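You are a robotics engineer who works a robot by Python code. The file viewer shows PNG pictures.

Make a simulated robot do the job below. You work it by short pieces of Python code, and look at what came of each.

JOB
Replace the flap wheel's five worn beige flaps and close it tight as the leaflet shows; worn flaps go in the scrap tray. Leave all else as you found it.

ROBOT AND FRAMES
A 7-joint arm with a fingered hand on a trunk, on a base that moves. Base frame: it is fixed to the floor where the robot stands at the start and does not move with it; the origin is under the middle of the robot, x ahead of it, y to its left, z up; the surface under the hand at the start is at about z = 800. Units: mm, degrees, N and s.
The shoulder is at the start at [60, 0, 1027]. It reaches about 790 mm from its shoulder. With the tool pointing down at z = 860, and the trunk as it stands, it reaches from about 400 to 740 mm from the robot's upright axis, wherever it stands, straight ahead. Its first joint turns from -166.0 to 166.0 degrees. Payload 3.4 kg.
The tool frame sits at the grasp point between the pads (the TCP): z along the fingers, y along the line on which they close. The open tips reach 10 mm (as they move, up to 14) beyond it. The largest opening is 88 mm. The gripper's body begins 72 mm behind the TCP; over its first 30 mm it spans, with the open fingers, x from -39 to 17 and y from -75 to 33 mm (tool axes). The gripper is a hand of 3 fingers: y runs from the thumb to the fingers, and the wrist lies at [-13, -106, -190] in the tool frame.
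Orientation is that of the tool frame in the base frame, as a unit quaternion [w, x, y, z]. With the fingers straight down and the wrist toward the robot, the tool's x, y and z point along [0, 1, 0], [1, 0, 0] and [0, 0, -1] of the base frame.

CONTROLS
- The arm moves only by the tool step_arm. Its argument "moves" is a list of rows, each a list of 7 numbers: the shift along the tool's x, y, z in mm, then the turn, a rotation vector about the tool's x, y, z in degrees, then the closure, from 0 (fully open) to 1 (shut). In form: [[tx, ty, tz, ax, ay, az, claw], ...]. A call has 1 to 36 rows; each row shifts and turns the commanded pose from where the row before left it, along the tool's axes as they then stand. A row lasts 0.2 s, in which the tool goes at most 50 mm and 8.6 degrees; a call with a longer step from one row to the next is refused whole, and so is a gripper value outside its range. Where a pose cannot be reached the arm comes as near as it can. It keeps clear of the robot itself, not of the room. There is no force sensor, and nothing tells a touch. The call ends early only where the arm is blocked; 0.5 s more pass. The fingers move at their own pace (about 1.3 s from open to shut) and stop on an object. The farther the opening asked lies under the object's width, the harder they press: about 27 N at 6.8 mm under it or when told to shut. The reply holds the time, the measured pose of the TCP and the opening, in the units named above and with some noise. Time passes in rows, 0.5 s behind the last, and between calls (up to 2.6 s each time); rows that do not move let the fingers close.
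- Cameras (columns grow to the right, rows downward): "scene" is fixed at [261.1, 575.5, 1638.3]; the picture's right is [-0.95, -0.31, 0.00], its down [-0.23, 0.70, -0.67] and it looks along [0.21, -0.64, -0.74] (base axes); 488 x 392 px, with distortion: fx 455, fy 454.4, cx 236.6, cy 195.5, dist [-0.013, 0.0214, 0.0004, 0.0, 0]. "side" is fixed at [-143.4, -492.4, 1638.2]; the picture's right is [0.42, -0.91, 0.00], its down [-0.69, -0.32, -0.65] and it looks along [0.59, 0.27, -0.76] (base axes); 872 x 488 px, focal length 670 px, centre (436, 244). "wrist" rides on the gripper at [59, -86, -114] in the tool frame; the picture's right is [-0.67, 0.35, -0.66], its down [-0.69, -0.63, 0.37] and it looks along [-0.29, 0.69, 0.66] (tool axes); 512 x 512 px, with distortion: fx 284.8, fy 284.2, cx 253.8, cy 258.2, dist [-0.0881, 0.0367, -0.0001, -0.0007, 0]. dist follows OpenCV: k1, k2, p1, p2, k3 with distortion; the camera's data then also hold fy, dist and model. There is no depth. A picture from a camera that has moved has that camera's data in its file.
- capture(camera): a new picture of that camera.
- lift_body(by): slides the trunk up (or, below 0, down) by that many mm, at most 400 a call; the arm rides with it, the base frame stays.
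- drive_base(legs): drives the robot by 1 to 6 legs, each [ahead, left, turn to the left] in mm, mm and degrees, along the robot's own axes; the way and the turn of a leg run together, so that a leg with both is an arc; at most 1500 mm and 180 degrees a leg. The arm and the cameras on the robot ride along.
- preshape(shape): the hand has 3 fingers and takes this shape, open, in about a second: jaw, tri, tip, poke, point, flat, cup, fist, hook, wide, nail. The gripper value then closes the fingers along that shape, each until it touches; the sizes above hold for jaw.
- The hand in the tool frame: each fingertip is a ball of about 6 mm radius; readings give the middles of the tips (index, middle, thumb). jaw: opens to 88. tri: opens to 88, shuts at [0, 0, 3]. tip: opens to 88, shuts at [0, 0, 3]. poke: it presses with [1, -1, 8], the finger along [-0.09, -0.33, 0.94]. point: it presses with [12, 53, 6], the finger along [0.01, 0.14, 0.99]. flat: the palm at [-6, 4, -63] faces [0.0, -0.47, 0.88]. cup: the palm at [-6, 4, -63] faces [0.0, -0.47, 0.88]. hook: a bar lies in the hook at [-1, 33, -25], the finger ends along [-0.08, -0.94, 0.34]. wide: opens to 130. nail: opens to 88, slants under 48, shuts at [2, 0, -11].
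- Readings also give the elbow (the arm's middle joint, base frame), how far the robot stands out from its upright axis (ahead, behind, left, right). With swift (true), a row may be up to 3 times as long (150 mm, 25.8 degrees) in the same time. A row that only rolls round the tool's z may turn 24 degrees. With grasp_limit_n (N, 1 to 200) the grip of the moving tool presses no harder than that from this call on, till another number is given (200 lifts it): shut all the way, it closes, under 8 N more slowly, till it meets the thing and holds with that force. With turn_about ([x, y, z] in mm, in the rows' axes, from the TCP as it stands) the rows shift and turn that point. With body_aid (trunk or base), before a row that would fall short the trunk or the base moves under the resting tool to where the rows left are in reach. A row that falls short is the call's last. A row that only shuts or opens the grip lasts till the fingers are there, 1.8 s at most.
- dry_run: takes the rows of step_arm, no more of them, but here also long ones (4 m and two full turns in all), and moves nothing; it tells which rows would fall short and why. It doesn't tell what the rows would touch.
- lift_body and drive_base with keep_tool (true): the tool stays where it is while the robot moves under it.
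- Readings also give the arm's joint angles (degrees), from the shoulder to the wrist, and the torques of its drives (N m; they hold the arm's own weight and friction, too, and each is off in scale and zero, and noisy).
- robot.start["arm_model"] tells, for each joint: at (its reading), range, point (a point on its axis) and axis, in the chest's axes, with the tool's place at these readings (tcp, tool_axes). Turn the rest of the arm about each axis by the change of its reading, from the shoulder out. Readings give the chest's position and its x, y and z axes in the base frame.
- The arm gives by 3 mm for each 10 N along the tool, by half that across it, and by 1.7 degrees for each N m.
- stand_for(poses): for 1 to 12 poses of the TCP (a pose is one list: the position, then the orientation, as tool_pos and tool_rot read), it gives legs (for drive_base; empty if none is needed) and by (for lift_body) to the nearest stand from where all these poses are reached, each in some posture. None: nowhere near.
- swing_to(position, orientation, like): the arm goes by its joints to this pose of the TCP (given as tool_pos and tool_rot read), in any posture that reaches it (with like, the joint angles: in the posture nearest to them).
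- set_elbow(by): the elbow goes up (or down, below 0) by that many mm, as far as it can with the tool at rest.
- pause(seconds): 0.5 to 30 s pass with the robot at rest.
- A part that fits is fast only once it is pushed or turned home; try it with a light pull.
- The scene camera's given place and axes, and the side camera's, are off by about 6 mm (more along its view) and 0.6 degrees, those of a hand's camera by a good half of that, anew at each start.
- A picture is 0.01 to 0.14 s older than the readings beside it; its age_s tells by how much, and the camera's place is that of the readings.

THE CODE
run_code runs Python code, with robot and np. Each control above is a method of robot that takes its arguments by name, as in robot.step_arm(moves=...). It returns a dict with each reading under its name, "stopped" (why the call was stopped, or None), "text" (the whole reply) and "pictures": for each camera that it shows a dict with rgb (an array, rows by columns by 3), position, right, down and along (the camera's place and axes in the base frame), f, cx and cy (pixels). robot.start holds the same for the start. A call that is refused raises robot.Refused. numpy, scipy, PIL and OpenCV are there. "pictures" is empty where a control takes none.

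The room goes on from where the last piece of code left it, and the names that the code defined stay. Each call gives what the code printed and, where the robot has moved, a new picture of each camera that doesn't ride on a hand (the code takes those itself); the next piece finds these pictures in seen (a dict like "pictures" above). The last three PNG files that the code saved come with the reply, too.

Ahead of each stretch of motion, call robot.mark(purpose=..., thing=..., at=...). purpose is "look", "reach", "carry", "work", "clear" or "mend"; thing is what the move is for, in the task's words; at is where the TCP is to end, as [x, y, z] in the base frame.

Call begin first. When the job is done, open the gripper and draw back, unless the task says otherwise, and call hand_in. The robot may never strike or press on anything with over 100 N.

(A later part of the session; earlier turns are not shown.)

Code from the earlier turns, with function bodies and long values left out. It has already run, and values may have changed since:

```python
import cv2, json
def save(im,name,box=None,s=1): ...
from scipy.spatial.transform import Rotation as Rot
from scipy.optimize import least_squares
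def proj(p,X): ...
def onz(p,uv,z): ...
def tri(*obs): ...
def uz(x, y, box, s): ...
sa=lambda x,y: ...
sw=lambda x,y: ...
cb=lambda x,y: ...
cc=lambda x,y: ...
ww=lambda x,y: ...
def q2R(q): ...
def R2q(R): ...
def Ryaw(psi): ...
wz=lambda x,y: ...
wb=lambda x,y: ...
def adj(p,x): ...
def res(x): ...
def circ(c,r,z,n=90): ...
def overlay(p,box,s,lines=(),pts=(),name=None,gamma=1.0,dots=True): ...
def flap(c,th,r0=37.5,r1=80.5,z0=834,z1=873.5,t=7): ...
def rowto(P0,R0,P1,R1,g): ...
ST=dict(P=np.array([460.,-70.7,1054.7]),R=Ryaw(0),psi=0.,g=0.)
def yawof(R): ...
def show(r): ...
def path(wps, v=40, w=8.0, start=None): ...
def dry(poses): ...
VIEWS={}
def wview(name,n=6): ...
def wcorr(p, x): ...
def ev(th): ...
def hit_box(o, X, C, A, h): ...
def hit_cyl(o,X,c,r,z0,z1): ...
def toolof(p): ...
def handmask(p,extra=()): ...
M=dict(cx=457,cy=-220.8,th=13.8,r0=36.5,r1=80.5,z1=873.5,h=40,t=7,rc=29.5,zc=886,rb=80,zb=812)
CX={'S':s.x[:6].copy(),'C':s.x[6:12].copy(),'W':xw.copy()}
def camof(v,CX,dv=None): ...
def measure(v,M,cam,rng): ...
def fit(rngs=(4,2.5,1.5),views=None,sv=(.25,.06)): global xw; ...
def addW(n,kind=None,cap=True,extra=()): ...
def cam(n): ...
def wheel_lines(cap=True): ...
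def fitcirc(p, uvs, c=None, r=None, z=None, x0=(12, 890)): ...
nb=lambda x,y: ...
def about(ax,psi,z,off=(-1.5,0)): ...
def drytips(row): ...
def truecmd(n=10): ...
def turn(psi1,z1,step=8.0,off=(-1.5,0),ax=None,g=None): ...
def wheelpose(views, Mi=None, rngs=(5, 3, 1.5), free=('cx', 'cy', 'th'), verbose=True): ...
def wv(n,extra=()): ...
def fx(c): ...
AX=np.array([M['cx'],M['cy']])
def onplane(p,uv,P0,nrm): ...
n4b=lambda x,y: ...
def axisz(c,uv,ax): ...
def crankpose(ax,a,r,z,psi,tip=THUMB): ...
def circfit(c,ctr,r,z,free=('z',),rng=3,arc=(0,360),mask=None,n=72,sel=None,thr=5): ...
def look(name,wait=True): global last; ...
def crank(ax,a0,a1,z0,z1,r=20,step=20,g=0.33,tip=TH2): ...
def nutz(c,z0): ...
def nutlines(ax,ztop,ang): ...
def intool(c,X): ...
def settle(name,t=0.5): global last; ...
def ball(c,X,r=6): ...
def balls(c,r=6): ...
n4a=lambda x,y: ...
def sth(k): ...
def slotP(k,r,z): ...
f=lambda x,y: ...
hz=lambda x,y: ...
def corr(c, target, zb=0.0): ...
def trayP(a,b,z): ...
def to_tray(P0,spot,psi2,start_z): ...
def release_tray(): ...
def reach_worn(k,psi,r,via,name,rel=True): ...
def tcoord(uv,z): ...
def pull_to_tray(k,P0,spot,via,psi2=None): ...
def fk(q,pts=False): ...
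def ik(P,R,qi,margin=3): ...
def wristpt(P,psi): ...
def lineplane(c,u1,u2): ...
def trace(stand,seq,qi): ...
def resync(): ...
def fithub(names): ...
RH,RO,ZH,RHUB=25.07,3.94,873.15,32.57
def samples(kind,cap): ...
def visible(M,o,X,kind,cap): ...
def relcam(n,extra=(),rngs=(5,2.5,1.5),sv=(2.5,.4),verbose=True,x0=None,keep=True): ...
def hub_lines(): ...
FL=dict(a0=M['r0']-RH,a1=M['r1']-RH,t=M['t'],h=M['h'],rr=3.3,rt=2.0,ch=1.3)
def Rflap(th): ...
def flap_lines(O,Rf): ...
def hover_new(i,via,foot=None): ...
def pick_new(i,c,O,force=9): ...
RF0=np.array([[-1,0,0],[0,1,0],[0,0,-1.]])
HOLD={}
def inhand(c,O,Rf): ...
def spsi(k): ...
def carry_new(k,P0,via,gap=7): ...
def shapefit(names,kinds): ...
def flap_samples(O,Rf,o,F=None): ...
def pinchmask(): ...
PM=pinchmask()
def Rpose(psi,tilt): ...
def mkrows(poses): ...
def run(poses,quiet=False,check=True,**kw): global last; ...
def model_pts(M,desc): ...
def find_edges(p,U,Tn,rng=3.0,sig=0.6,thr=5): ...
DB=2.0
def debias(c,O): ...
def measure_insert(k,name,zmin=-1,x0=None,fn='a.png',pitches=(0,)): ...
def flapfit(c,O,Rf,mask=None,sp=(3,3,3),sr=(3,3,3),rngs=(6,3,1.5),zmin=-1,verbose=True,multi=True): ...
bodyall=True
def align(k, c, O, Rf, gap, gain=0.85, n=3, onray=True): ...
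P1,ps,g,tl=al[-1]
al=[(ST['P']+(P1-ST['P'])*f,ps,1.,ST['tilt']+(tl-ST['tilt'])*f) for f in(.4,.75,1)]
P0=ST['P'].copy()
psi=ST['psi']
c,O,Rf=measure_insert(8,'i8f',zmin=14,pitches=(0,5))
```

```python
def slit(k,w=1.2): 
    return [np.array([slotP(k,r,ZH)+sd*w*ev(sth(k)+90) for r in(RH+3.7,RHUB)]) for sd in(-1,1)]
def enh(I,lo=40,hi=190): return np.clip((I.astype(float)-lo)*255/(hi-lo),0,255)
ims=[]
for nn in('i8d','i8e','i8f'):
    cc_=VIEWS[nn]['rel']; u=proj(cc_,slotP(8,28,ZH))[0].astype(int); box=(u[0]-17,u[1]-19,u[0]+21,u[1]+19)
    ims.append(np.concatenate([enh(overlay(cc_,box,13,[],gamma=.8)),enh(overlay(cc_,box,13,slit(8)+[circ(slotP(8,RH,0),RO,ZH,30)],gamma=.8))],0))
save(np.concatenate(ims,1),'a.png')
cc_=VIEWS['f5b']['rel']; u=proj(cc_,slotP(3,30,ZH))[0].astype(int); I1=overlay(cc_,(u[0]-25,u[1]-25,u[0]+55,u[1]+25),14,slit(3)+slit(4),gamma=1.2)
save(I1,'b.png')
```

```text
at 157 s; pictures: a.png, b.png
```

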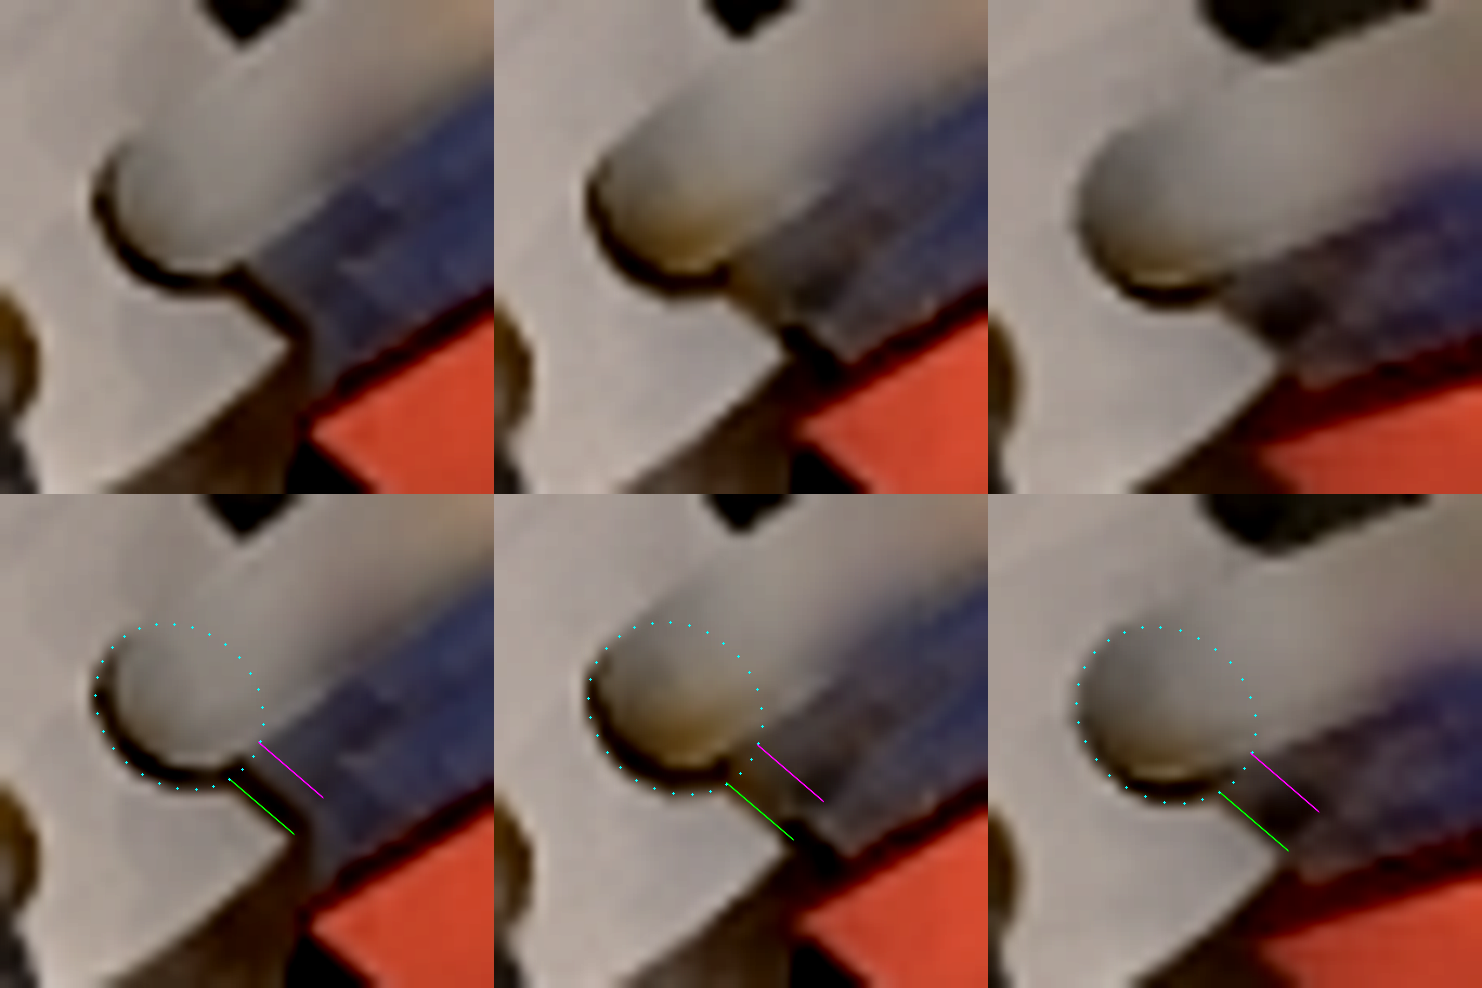

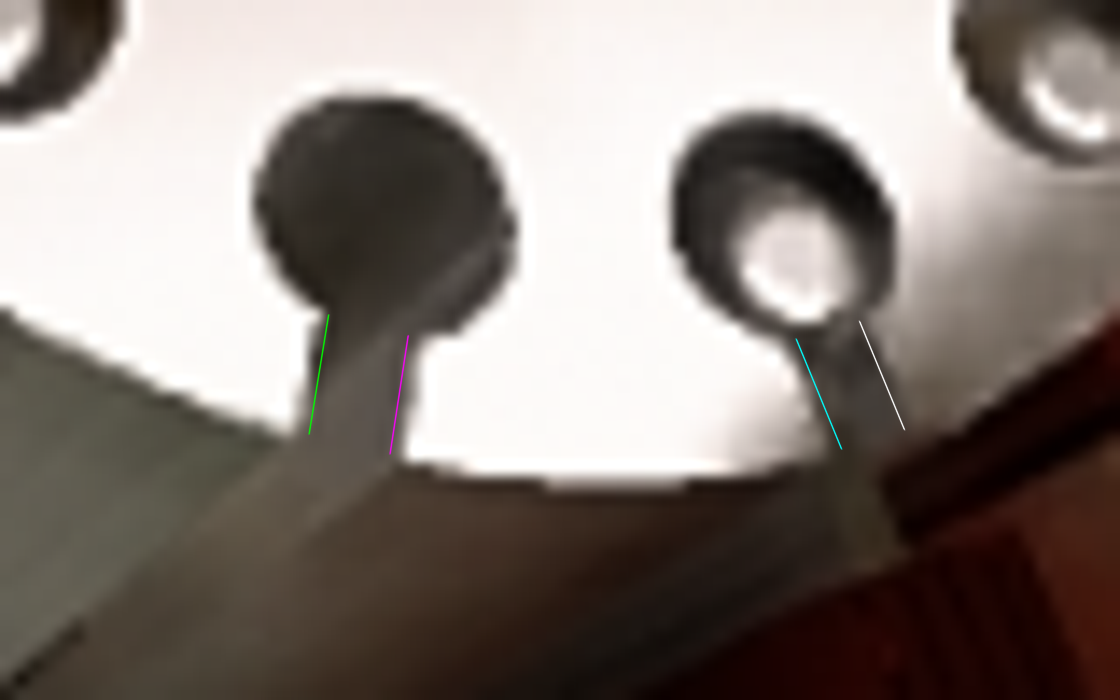

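```python
P0=ST['P'].copy(); e=ev(sth(8)); n=ev(sth(8)+90)
run([(P0+1.2*e+[0,0,1.5],psi,1.),(P0+2.0*e+[0,0,2.5],psi,1.)])
c,O,Rf=measure_insert(8,'i8g',zmin=14,pitches=(0,-4,-8))
def closeup(names,k,fn='b.png'):
    ims=[]
    for nn in names:
        cc_=VIEWS[nn]['rel']; u=proj(cc_,slotP(k,28,ZH))[0].astype(int); box=(u[0]-17,u[1]-19,u[0]+21,u[1]+19)
        ims.append(enh(overlay(cc_,box,13,[circ(slotP(k,RH,0),RO,ZH,30)],gamma=.8)))
    save(np.concatenate(ims,1),fn)
closeup(['i8f','i8g'],8)
```

```text
t 157.4 pos [ 437.5 -282.7  896.4] err [-0.1  -1.62  0.9 ] rot err [0.15 0.01 0.08] psi -16.2 w 5.5 stopped None
  tips [[5.6, 4.6, 1.6], [-8.9, 6.0, 3.3], [1.1, -11.7, 2.2]] q [20.8, 21.4, -31.1, 112.3, 65.7, 43.6, -96.0] tau [-0.55, -10.32, -0.4, -2.84, 0.22, 0.49, 0.1]
i8g hand true [ 438.82 -282.45  896.59] yaw -15.51 true-read [ 0.62  0.04  1.02  0.05 -0.07  0.68] n 271 med 0.28 play [ 0.7 -5.1  0.6 -0.3 -0.2  0.1 -6. ]
in hand: foot [38.19  0.59 32.35] turn about tool xyz [ 1.09  5.97 -0.27]
score 45 foot-hole: radial 0.89 side 2.56 height -5.87 | along the ray radial -0.39 side -1.00 | lean radial 7.90 side 0.74 yaw 0.62
at 157 s; pictures: scene, side, a.png, b.png
```

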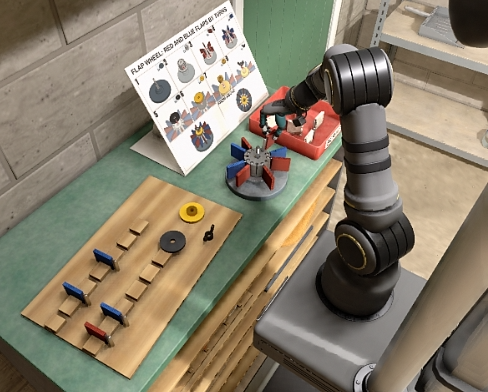

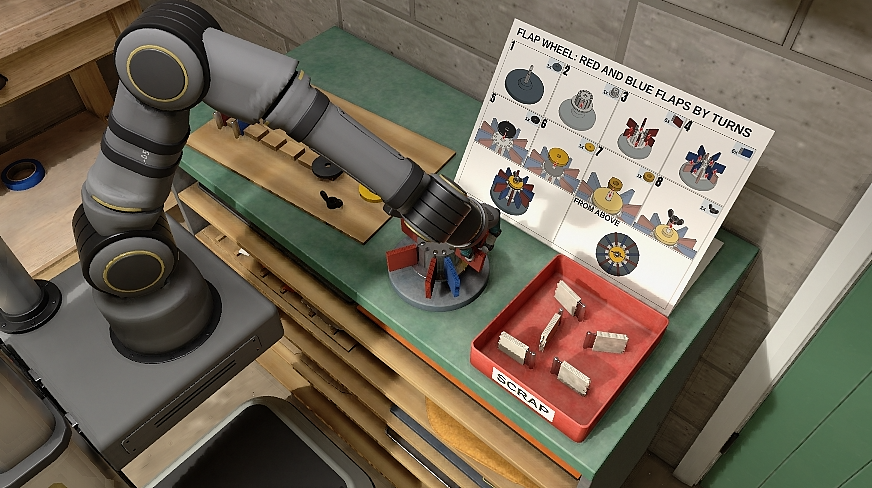

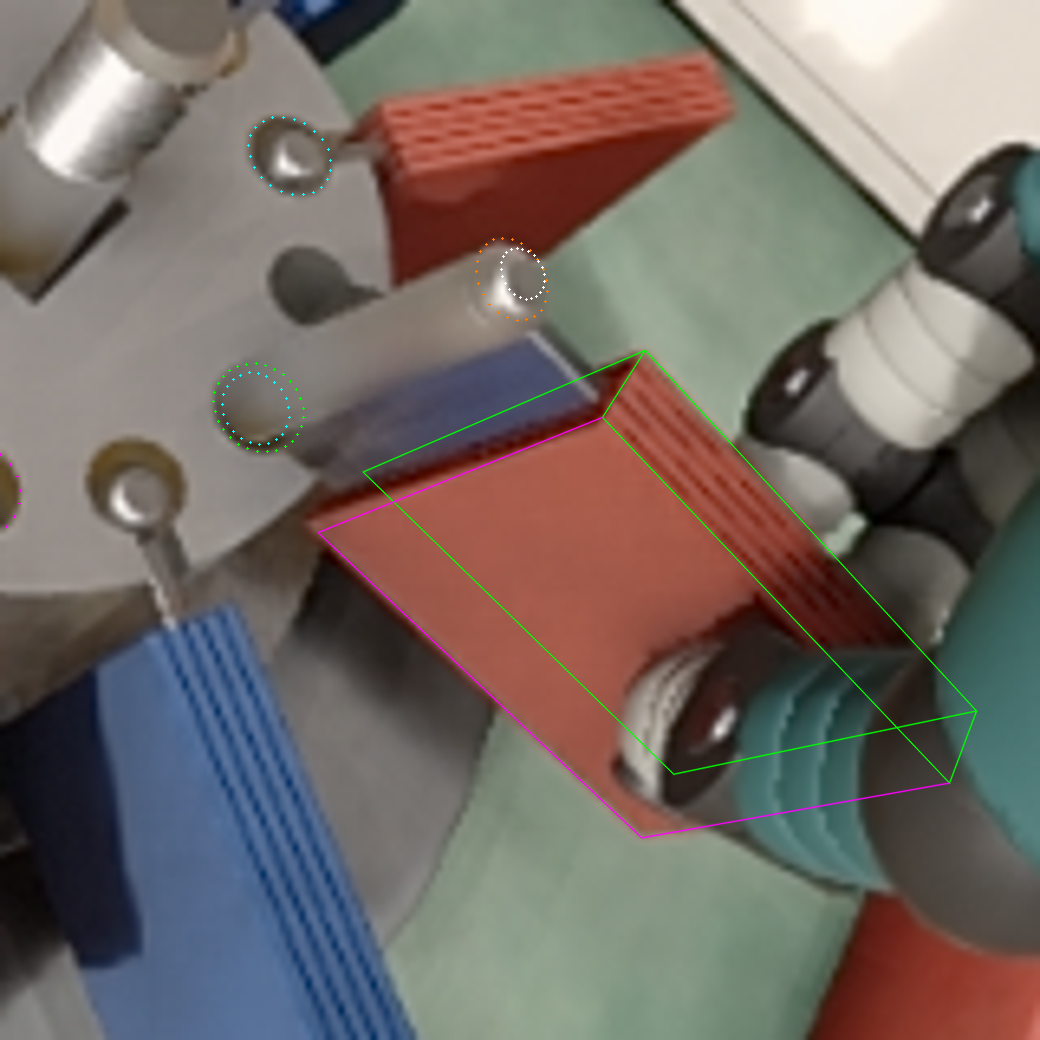

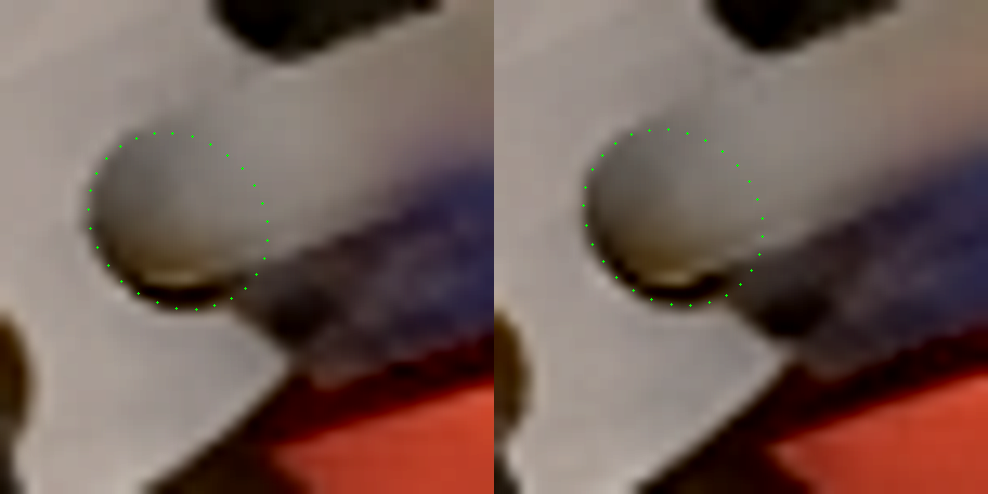

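```python
P0=ST['P'].copy()
run([(P0+1.2*e+[0,0,.5],psi,1.),(P0+2.2*e+[0,0,1.],psi,1.)])
c,O,Rf=measure_insert(8,'i8h',zmin=14,pitches=(0,-4,-8)); closeup(['i8g','i8h'],8)
```

```text
t 158.2 pos [ 436.5 -282.9  896.7] err [-0.49  0.3   0.2 ] rot err [0.15 0.01 0.08] psi -16.2 w 5.5 stopped None
  tips [[5.6, 4.6, 1.6], [-8.9, 6.0, 3.3], [1.1, -11.7, 2.2]] q [20.9, 21.5, -31.1, 112.0, 65.6, 43.8, -95.9] tau [-0.08, -11.36, -1.56, -4.23, 0.37, 0.02, 0.11]
i8h hand true [ 438.37 -283.11  896.62] yaw -15.51 true-read [ 0.53 -0.2   0.76  0.06 -0.17  0.68] n 277 med 0.26 play [ 0.6 -5.1  0.6 -0.3 -0.2  0.1 -5.9]
in hand: foot [38.03  0.65 34.14] turn about tool xyz [2.08 2.81 1.63]
score 44 foot-hole: radial 1.56 side 2.51 height -7.60 | along the ray radial 0.32 side -2.17 | lean radial 4.82 side 1.71 yaw -1.30
at 158 s; pictures: scene, side, a.png, b.png
```

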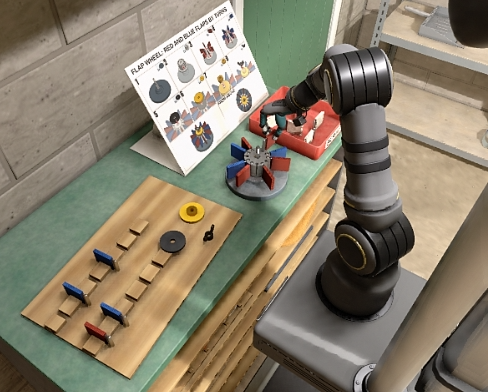

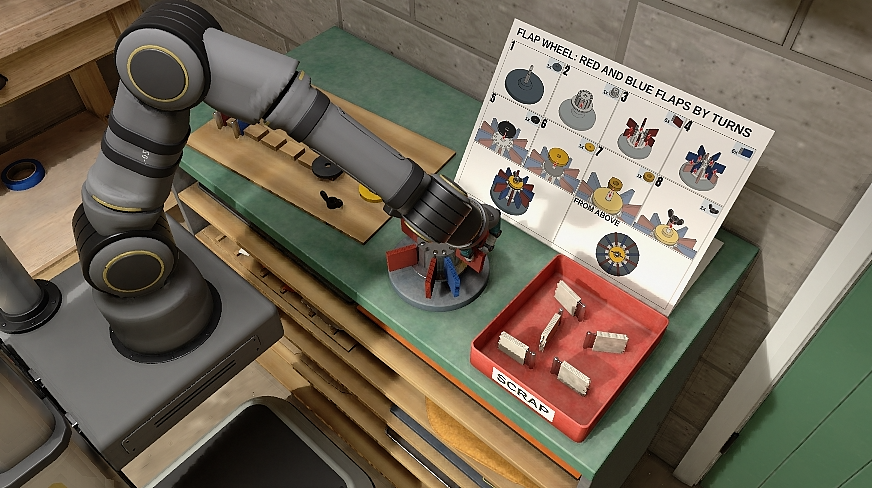

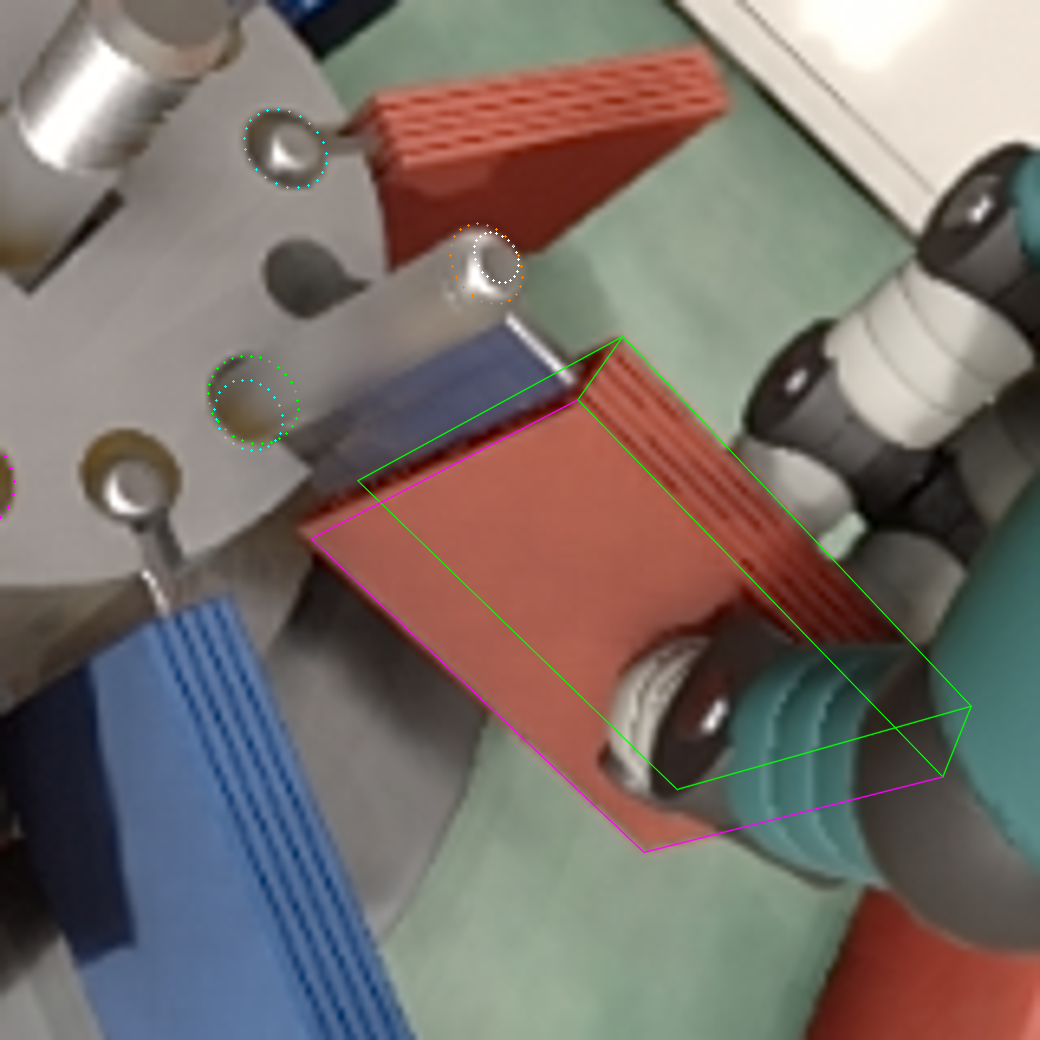

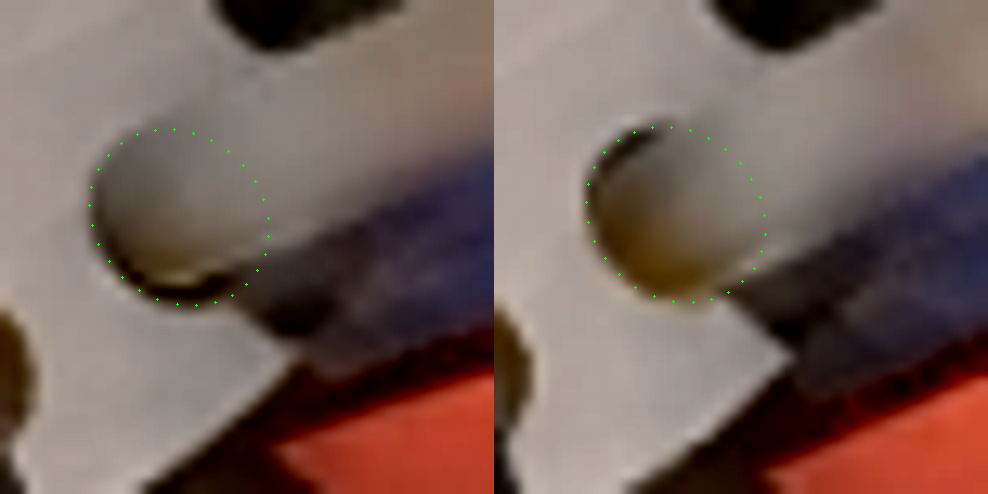

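```python
P0=ST['P'].copy(); t0=ST['tilt'].copy(); t1=np.array([-.8,-1.8,0])
run([(P0+f*(-2.0*e-.8*n)-[0,0,z],psi,1.,t0+(t1-t0)*f) for f,z in[(.3,.5),(.6,2),(.85,4.5),(1,8)]])
c,O,Rf=measure_insert(8,'i8i',zmin=20,pitches=(0,-3,4))
def radial(k,c): d=c['T'][:2]-AX; print('TCP r %.2f side %.2f z %.2f'%(d@ev(sth(k))[:2],d@ev(sth(k)+90)[:2],c['T'][2]))
radial(8,c)
```

```text
t 159.5 pos [ 435.7 -281.2  888.9] err [-1.07 -0.14  0.4 ] rot err [ 0.32 -0.24  0.06] psi -16.2 w 5.5 stopped None
  tips [[5.6, 4.6, 1.6], [-8.9, 6.0, 3.3], [1.1, -11.7, 2.2]] q [20.4, 20.2, -30.0, 115.3, 68.5, 38.8, -100.9] tau [0.18, -10.21, -1.47, -3.68, 0.34, -0.02, 0.03]
i8i hand true [ 437.56 -281.77  889.54] yaw -15.57 true-read [ 0.74 -1.61  0.06  0.01 -0.02  0.64] n 269 med 0.3 play [ 0.7 -4.9  0.6 -0.4 -0.2  0.  -6. ]
in hand: foot [39.55  0.92 31.08] turn about tool xyz [0.58 5.52 1.89]
score 41 foot-hole: radial 1.23 side 1.61 height -14.05 | along the ray radial -1.65 side -6.96 | lean radial 3.96 side -0.38 yaw -1.57
TCP r 64.24 side 1.53 z 889.54
at 159 s; pictures: scene, side, a.png
```

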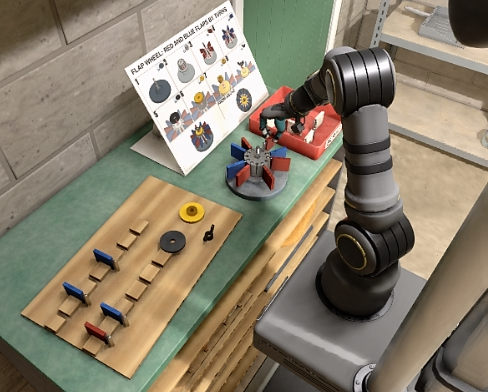

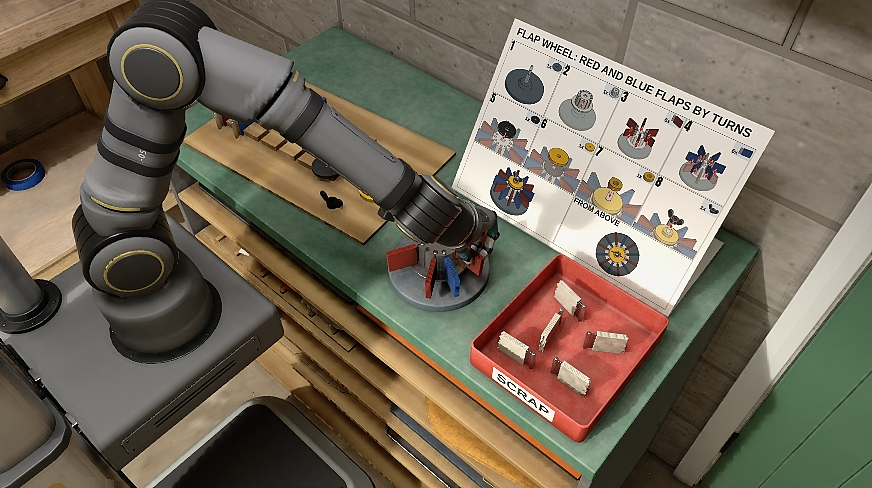

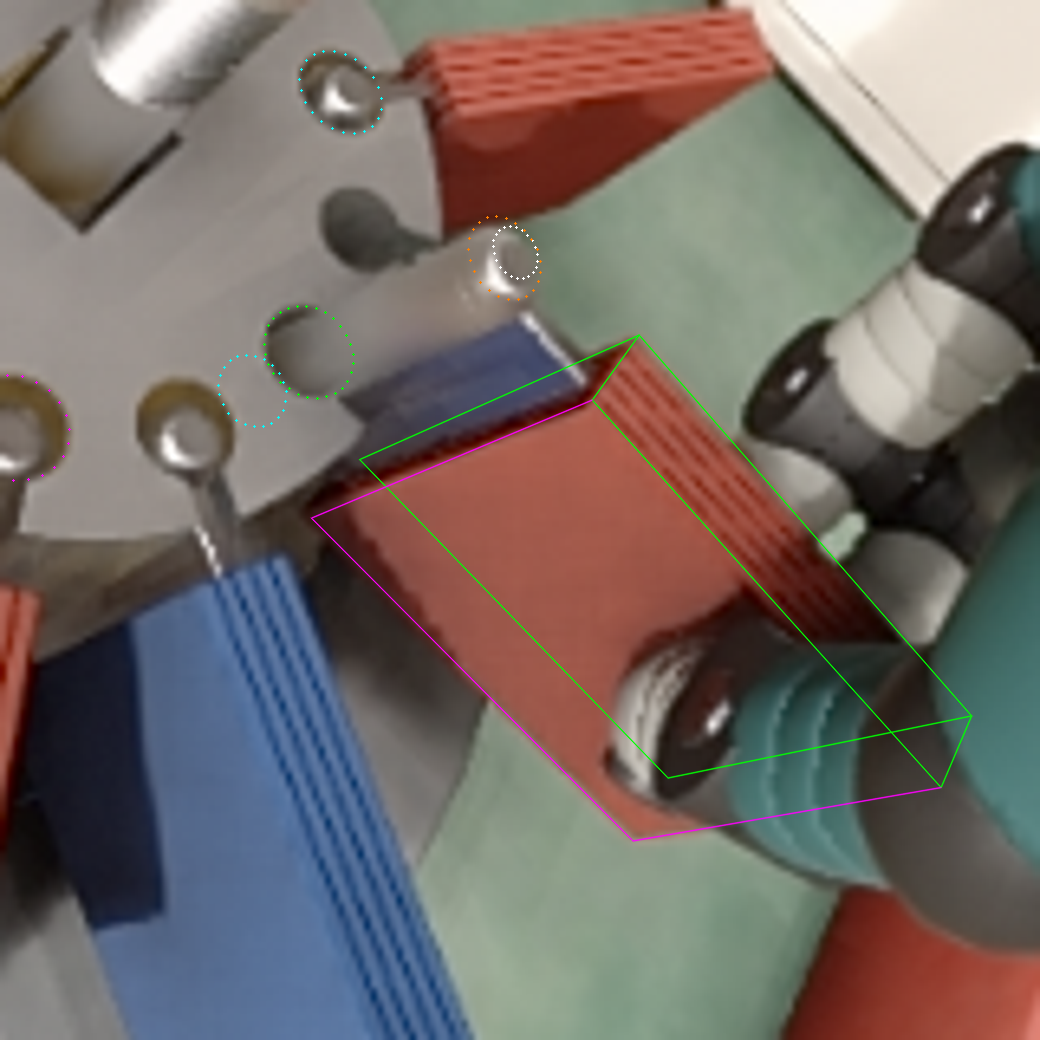

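```python
P0=ST['P'].copy()
run([(P0+f*(-2.0*e)-[0,0,z],psi,1.) for f,z in[(.5,1.5),(.9,4.5),(1,8),(1,12)]])
c,O,Rf=measure_insert(8,'i8j',zmin=32,pitches=(0,-3,3)); radial(8,c)
```

```text
t 160.7 pos [ 436.  -280.1  876.5] err [-1.32 -0.97  0.  ] rot err [ 0.26 -0.15 -0.1 ] psi -16.2 w 5.5 stopped None
  tips [[5.6, 4.6, 1.6], [-8.9, 6.0, 3.3], [1.1, -11.7, 2.2]] q [21.2, 21.6, -28.9, 116.0, 71.5, 38.0, -103.9] tau [0.35, -10.02, -0.94, -3.18, 0.4, 0.05, 0.05]
i8j hand true [ 438.57 -280.18  877.96] yaw -15.55 true-read [ 0.22 -1.05  0.57  0.08 -0.    0.61] n 256 med 0.34 play [ 0.9 -4.8  0.7 -0.4 -0.3 -0.  -5.9]
in hand: foot [37.97  0.4  33.38] turn about tool xyz [1.08 2.49 1.37]
score 37 foot-hole: radial 0.53 side 1.85 height -27.86 | along the ray radial -3.95 side -15.05 | lean radial 0.97 side 0.20 yaw -1.07
TCP r 62.44 side 2.06 z 877.96
at 161 s; pictures: scene, side, a.png
```

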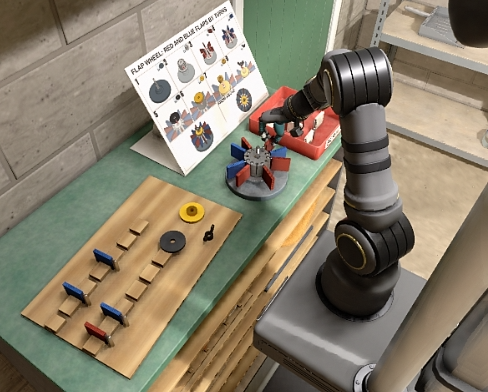

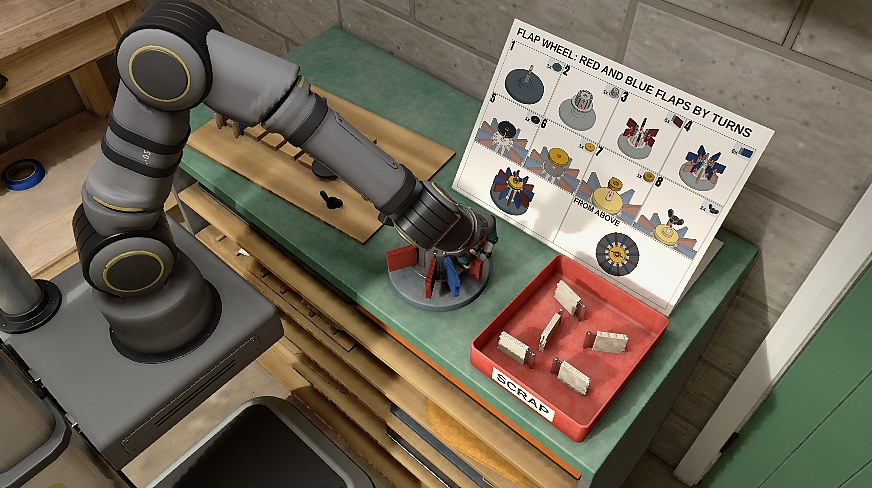

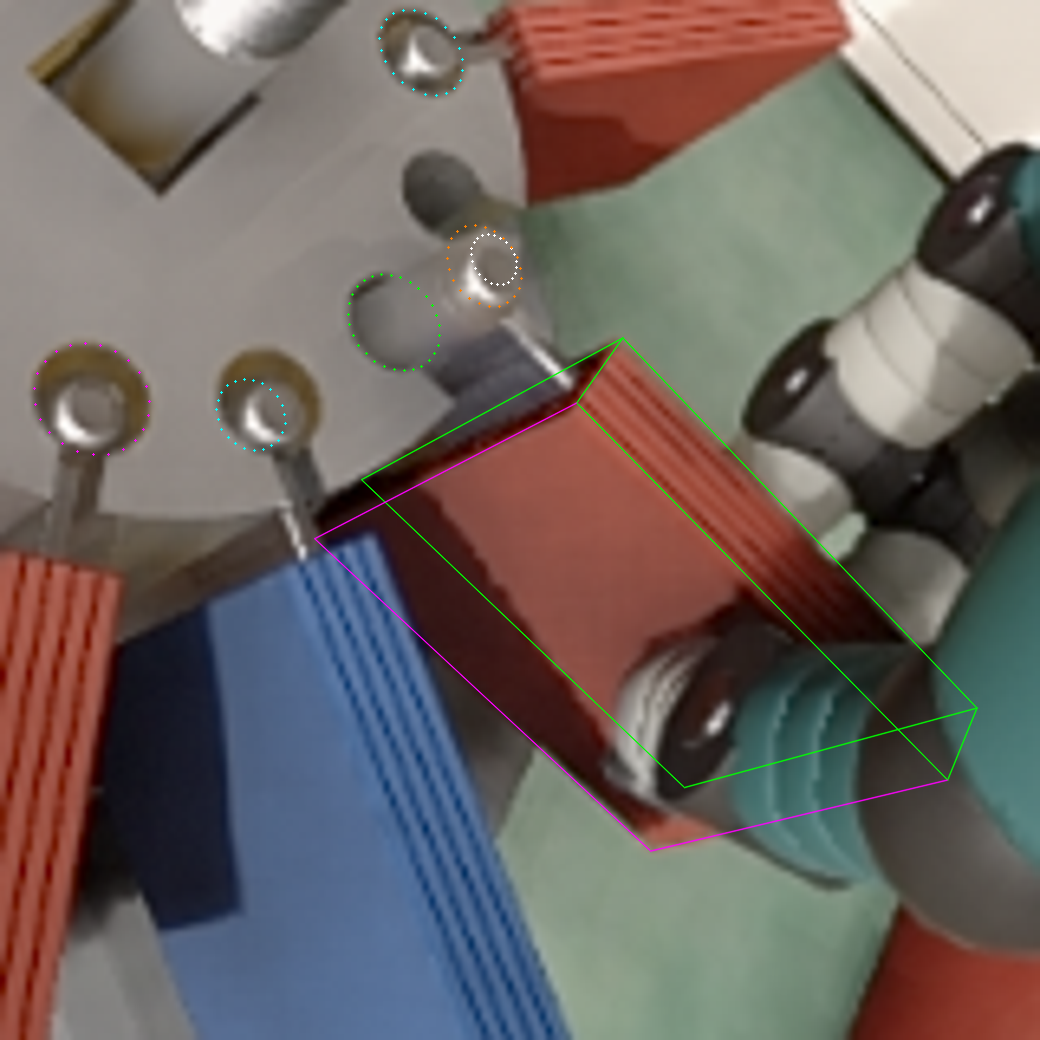

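```python
P0=ST['P'].copy()
run([(P0+.4*e-[0,0,z],psi,1.) for z in(3,7,11,13.5,15)])
c,O,Rf=measure_insert(8,'i8k',zmin=45,pitches=(0,-3,3)); radial(8,c)
overlay(c,(130,215,280,365),7,flap_lines(slotP(8,RH,872.8-FL['h']),Rflap(sth(8))),name='b.png',gamma=.7)
```

```text
t 161.9 pos [ 436.7 -280.8  865.3] err [-0.51 -1.28  3.8 ] rot err [ 0.23 -0.31 -0.1 ] psi -16.2 w 5.9 stopped None
  tips [[5.6, 4.6, 1.6], [-8.9, 6.0, 3.3], [1.1, -11.7, 2.2]] q [22.4, 23.4, -27.8, 116.0, 74.5, 37.6, -107.0] tau [0.68, -5.63, -0.8, -0.94, -0.3, -0.32, -0.09]
i8k hand true [ 438.12 -280.72  867.43] yaw -16.0 true-read [ 0.55  0.62  1.82 -1.03  0.26  0.25] n 253 med 0.36 play [ 0.8 -4.9  0.7 -0.5 -0.5 -0.  -5.8]
in hand: foot [42.44  1.64 31.48] turn about tool xyz [-0.67  8.52 -0.97]
score 17 foot-hole: radial 0.69 side 1.99 height -37.41 | along the ray radial -8.37 side -20.29 | lean radial 5.84 side -1.66 yaw 0.99
TCP r 63.09 side 1.77 z 867.43
at 162 s; pictures: scene, side, a.png, b.png
```

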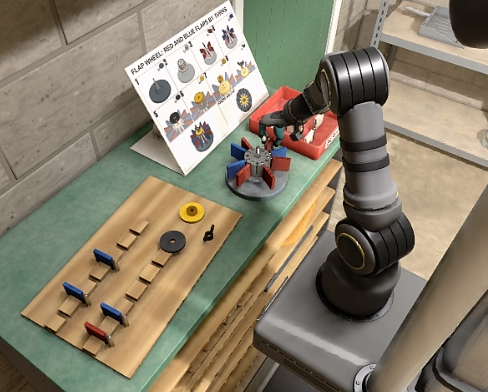

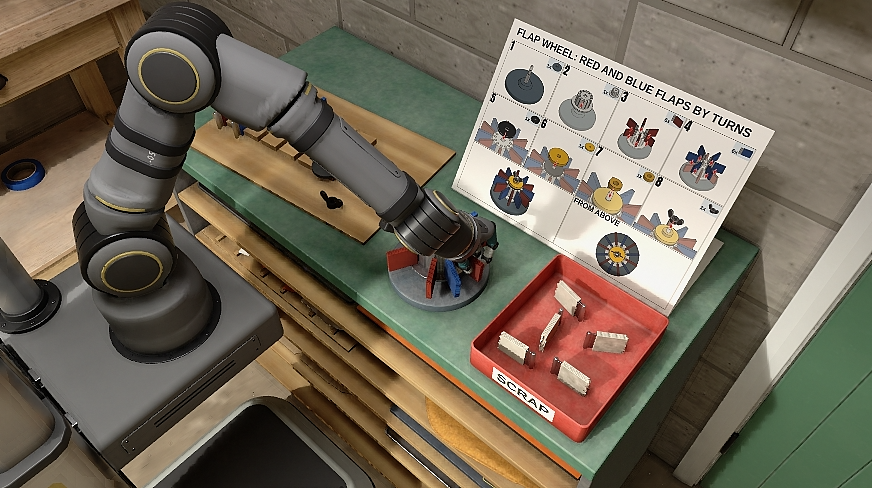

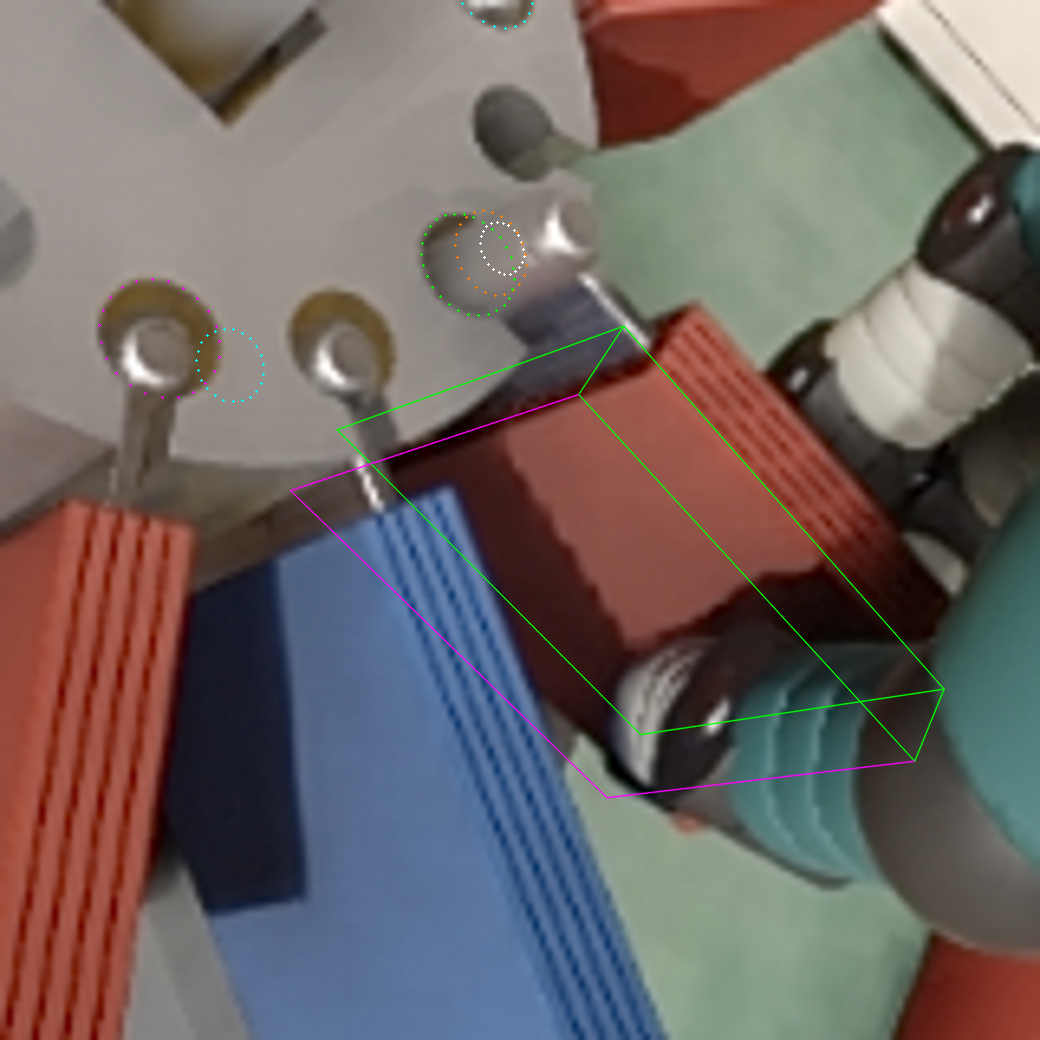

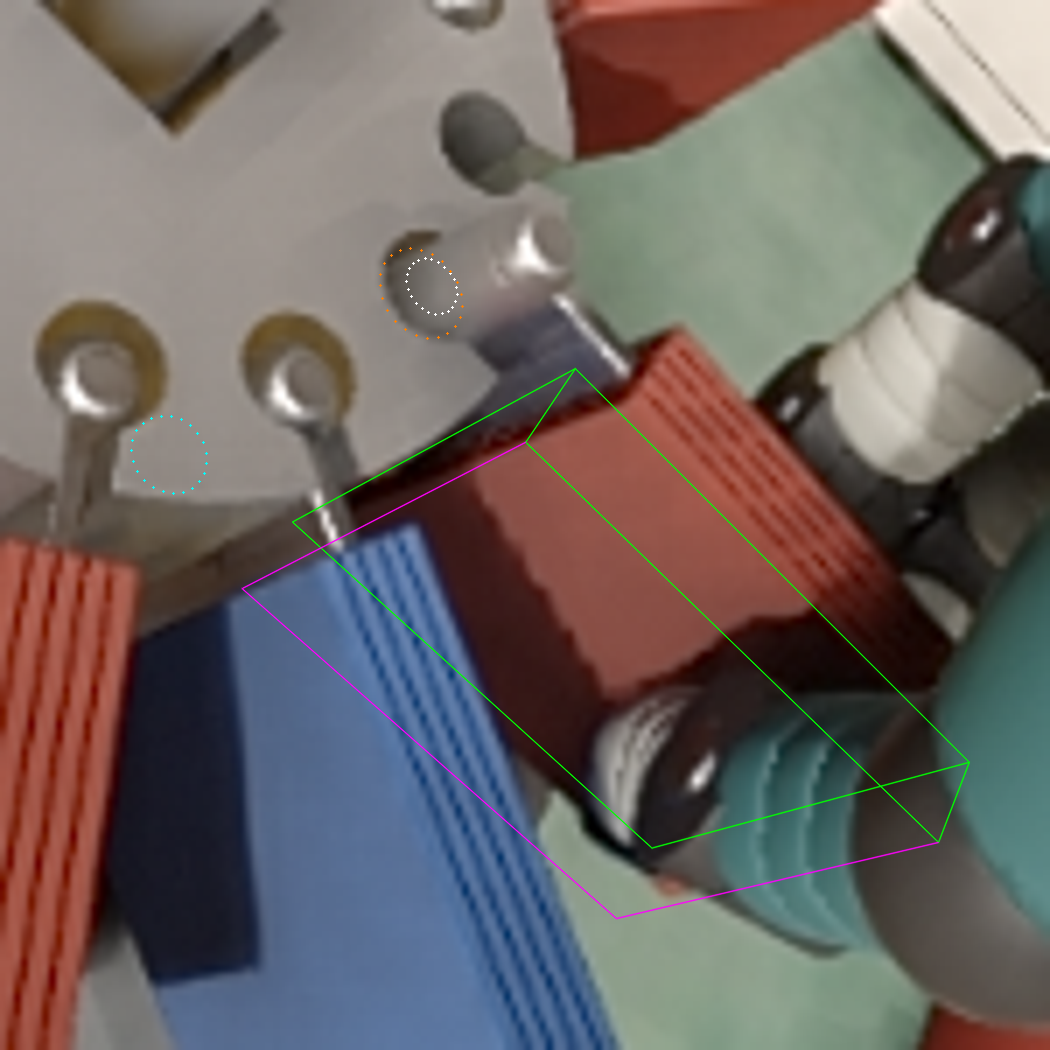

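```python
P0=ST['P'].copy()
run([(P0+[0,0,3],psi,1.),(P0+[0,0,5.5],psi,1.),(P0+[0,0,5.5],psi,.84)],quiet=True)
P0=ST['P'].copy(); t0=ST['tilt'].copy()
robot.mark(purpose='clear',thing='new red flap',at=list(P0+[0,0,30]))
run([(P0+[0,0,z],psi,.84,t0*f) for z,f in[(4,.8),(14,.5),(26,.2),(34,0)]])
def seat(k,name,fn='a.png'):
    p=look(name); c=relcam(name); best=None
    for dz in(0,4,9):
        O,Rf=flapfit(c,slotP(k,RH,872.8-FL['h']+dz),Rflap(sth(k)),mask=handmask(p),sp=(.5,.5,3),sr=(1.5,1.5,4),zmin=45,rngs=(4,2.2,1.3),verbose=False)
        if best is None or flapfit.sc>best[0]: best=(flapfit.sc,O,Rf)
    _,O,Rf=best; print('score',round(best[0]),'above seat %.2f'%(O[2]+FL['h']-872.8),'lean',np.degrees(Rf[:2,2]@ev(sth(k))[:2]).round(1),'yaw',np.degrees(Rf[:,0]@ev(sth(k)+90)).round(1))
    overlay(c,(80,190,260,370),5.8,flap_lines(O,Rf)[:2]+[circ(slotP(k,RH,0),RO,ZH,30)],name=fn,gamma=.7); return c,O,Rf
c,O,Rf=seat(8,'i8l')
```

```text
t 164.7 pos [ 435.3 -280.7  902.9] err [-1.91 -1.18  1.9 ] rot err [ 0.    0.   -0.26] psi -16.2 w 14.2 stopped None
  tips [[5.6, 12.1, 2.6], [-9.9, 13.1, 2.9], [0.0, -12.8, 1.9]] q [19.9, 19.2, -30.9, 113.7, 63.7, 41.2, -95.2] tau [-0.43, -10.55, -1.44, -3.98, 0.26, 0.15, 0.1]
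i8l hand true [ 437.09 -280.61  901.58] yaw -15.73 true-read [ 1.83  0.45  1.2  -0.05 -0.08  0.57] n 303 med 0.29 play [ 0.7 -4.9  0.7 -0.3 -0.1  0.  -5.7]
score 26 above seat 9.65 lean 1.6 yaw 0.4
at 165 s; pictures: scene, side, a.png
```

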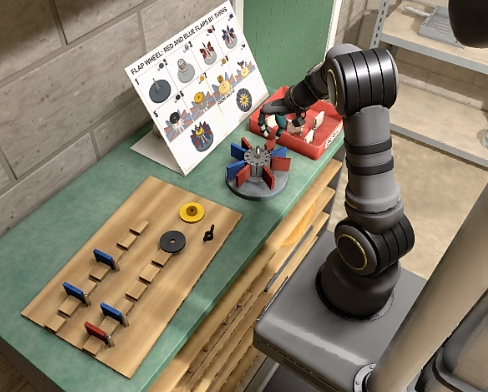

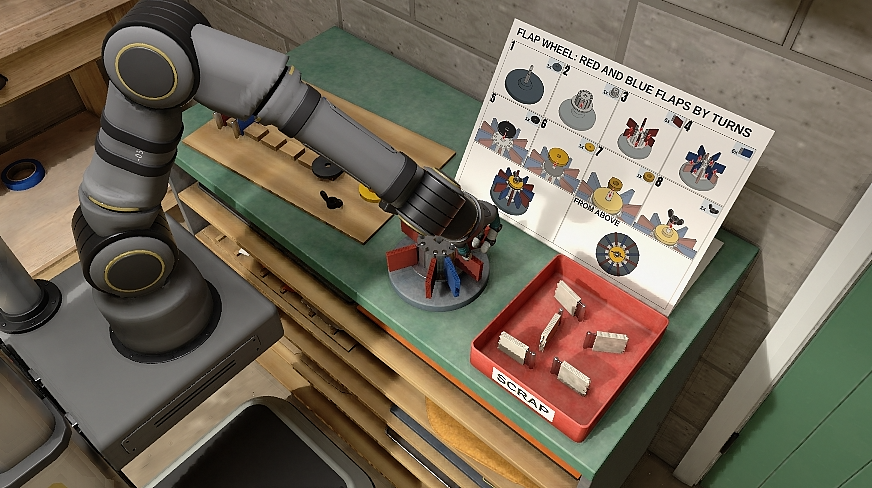

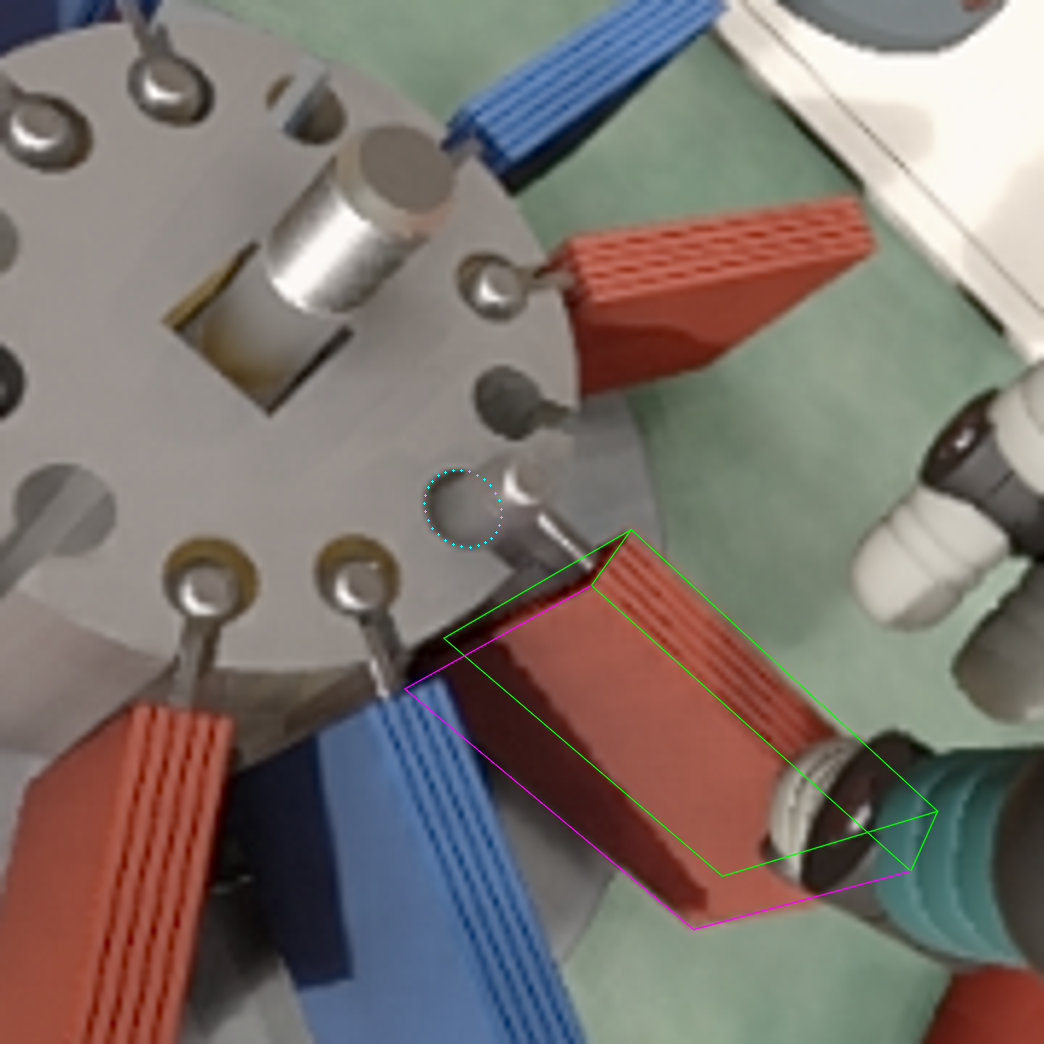

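```python
robot.mark(purpose='work',thing='new red flap',at=list(slotP(8,38,881)))
last=robot.preshape(shape='poke'); print(last['text']); ST['g']=0.
print(robot.dry_run(moves=[[0,0,0,0,0,0,0]])['text'])
p=wview('p0'); c=relcam('p0')
overlay(c,(80,170,360,450),3.6,balls(c),[c['T']+c['R']@np.array([1,-1,8])],name='a.png',gamma=.7)
b=fx('C'); u=proj(b[1],c['T'])[0].astype(int); overlay(b[1],(u[0]-30,u[1]-40,u[0]+30,u[1]+20),12,[ball(b[1],c['T']+c['R']@np.array(t)) for t in last['fingertips']],gamma=.7,name='b.png')
```

```text
time: 166.3
tool_pos: [435.5, -280.5, 902.8]
tool_rot: [0.0, 0.8, 0.6, -0.001]
grip_width: 0.0
shape: poke
fingertips: [[1.6, 2.8, 3.0], [-8.5, -2.9, -35.2], [9.8, 2.6, -32.0]]
joint angles: [19.9, 19.2, -30.9, 113.7, 63.7, 41.2, -95.2]
joint torques: [-0.01, -9.99, -1.13, -3.77, 0.29, 0.03, 0.09]
elbow: [255.3, -15.6, 1264.7]
trunk travel left (down, up): [-500.0, 90.0]
robot x, y, heading: [119.5, 86.1, -17.0]
stands out: [450.0, 262.0, 277.0, 315.0]
chest position: [116.7, 85.0, 1025.3]
chest axes: [[0.9565, -0.2917, 0.0004], [0.2917, 0.9565, -0.0001], [-0.0004, 0.0002, 1.0]]
every row is in reach
fingertips at the last pose, as now bent (base frame): [[440.0, -280.0, 898.0], [432.0, -287.0, 936.0], [442.0, -271.0, 933.0]]
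p0 hand true [ 437.04 -280.35  901.58] yaw -15.69 true-read [ 1.73  0.44  1.32  0.06 -0.09  0.56] n 307 med 0.28 play [ 0.7 -4.9  0.6 -0.3 -0.1  0.  -5.8]
at 166 s; pictures: scene, side, a.png, b.png
```

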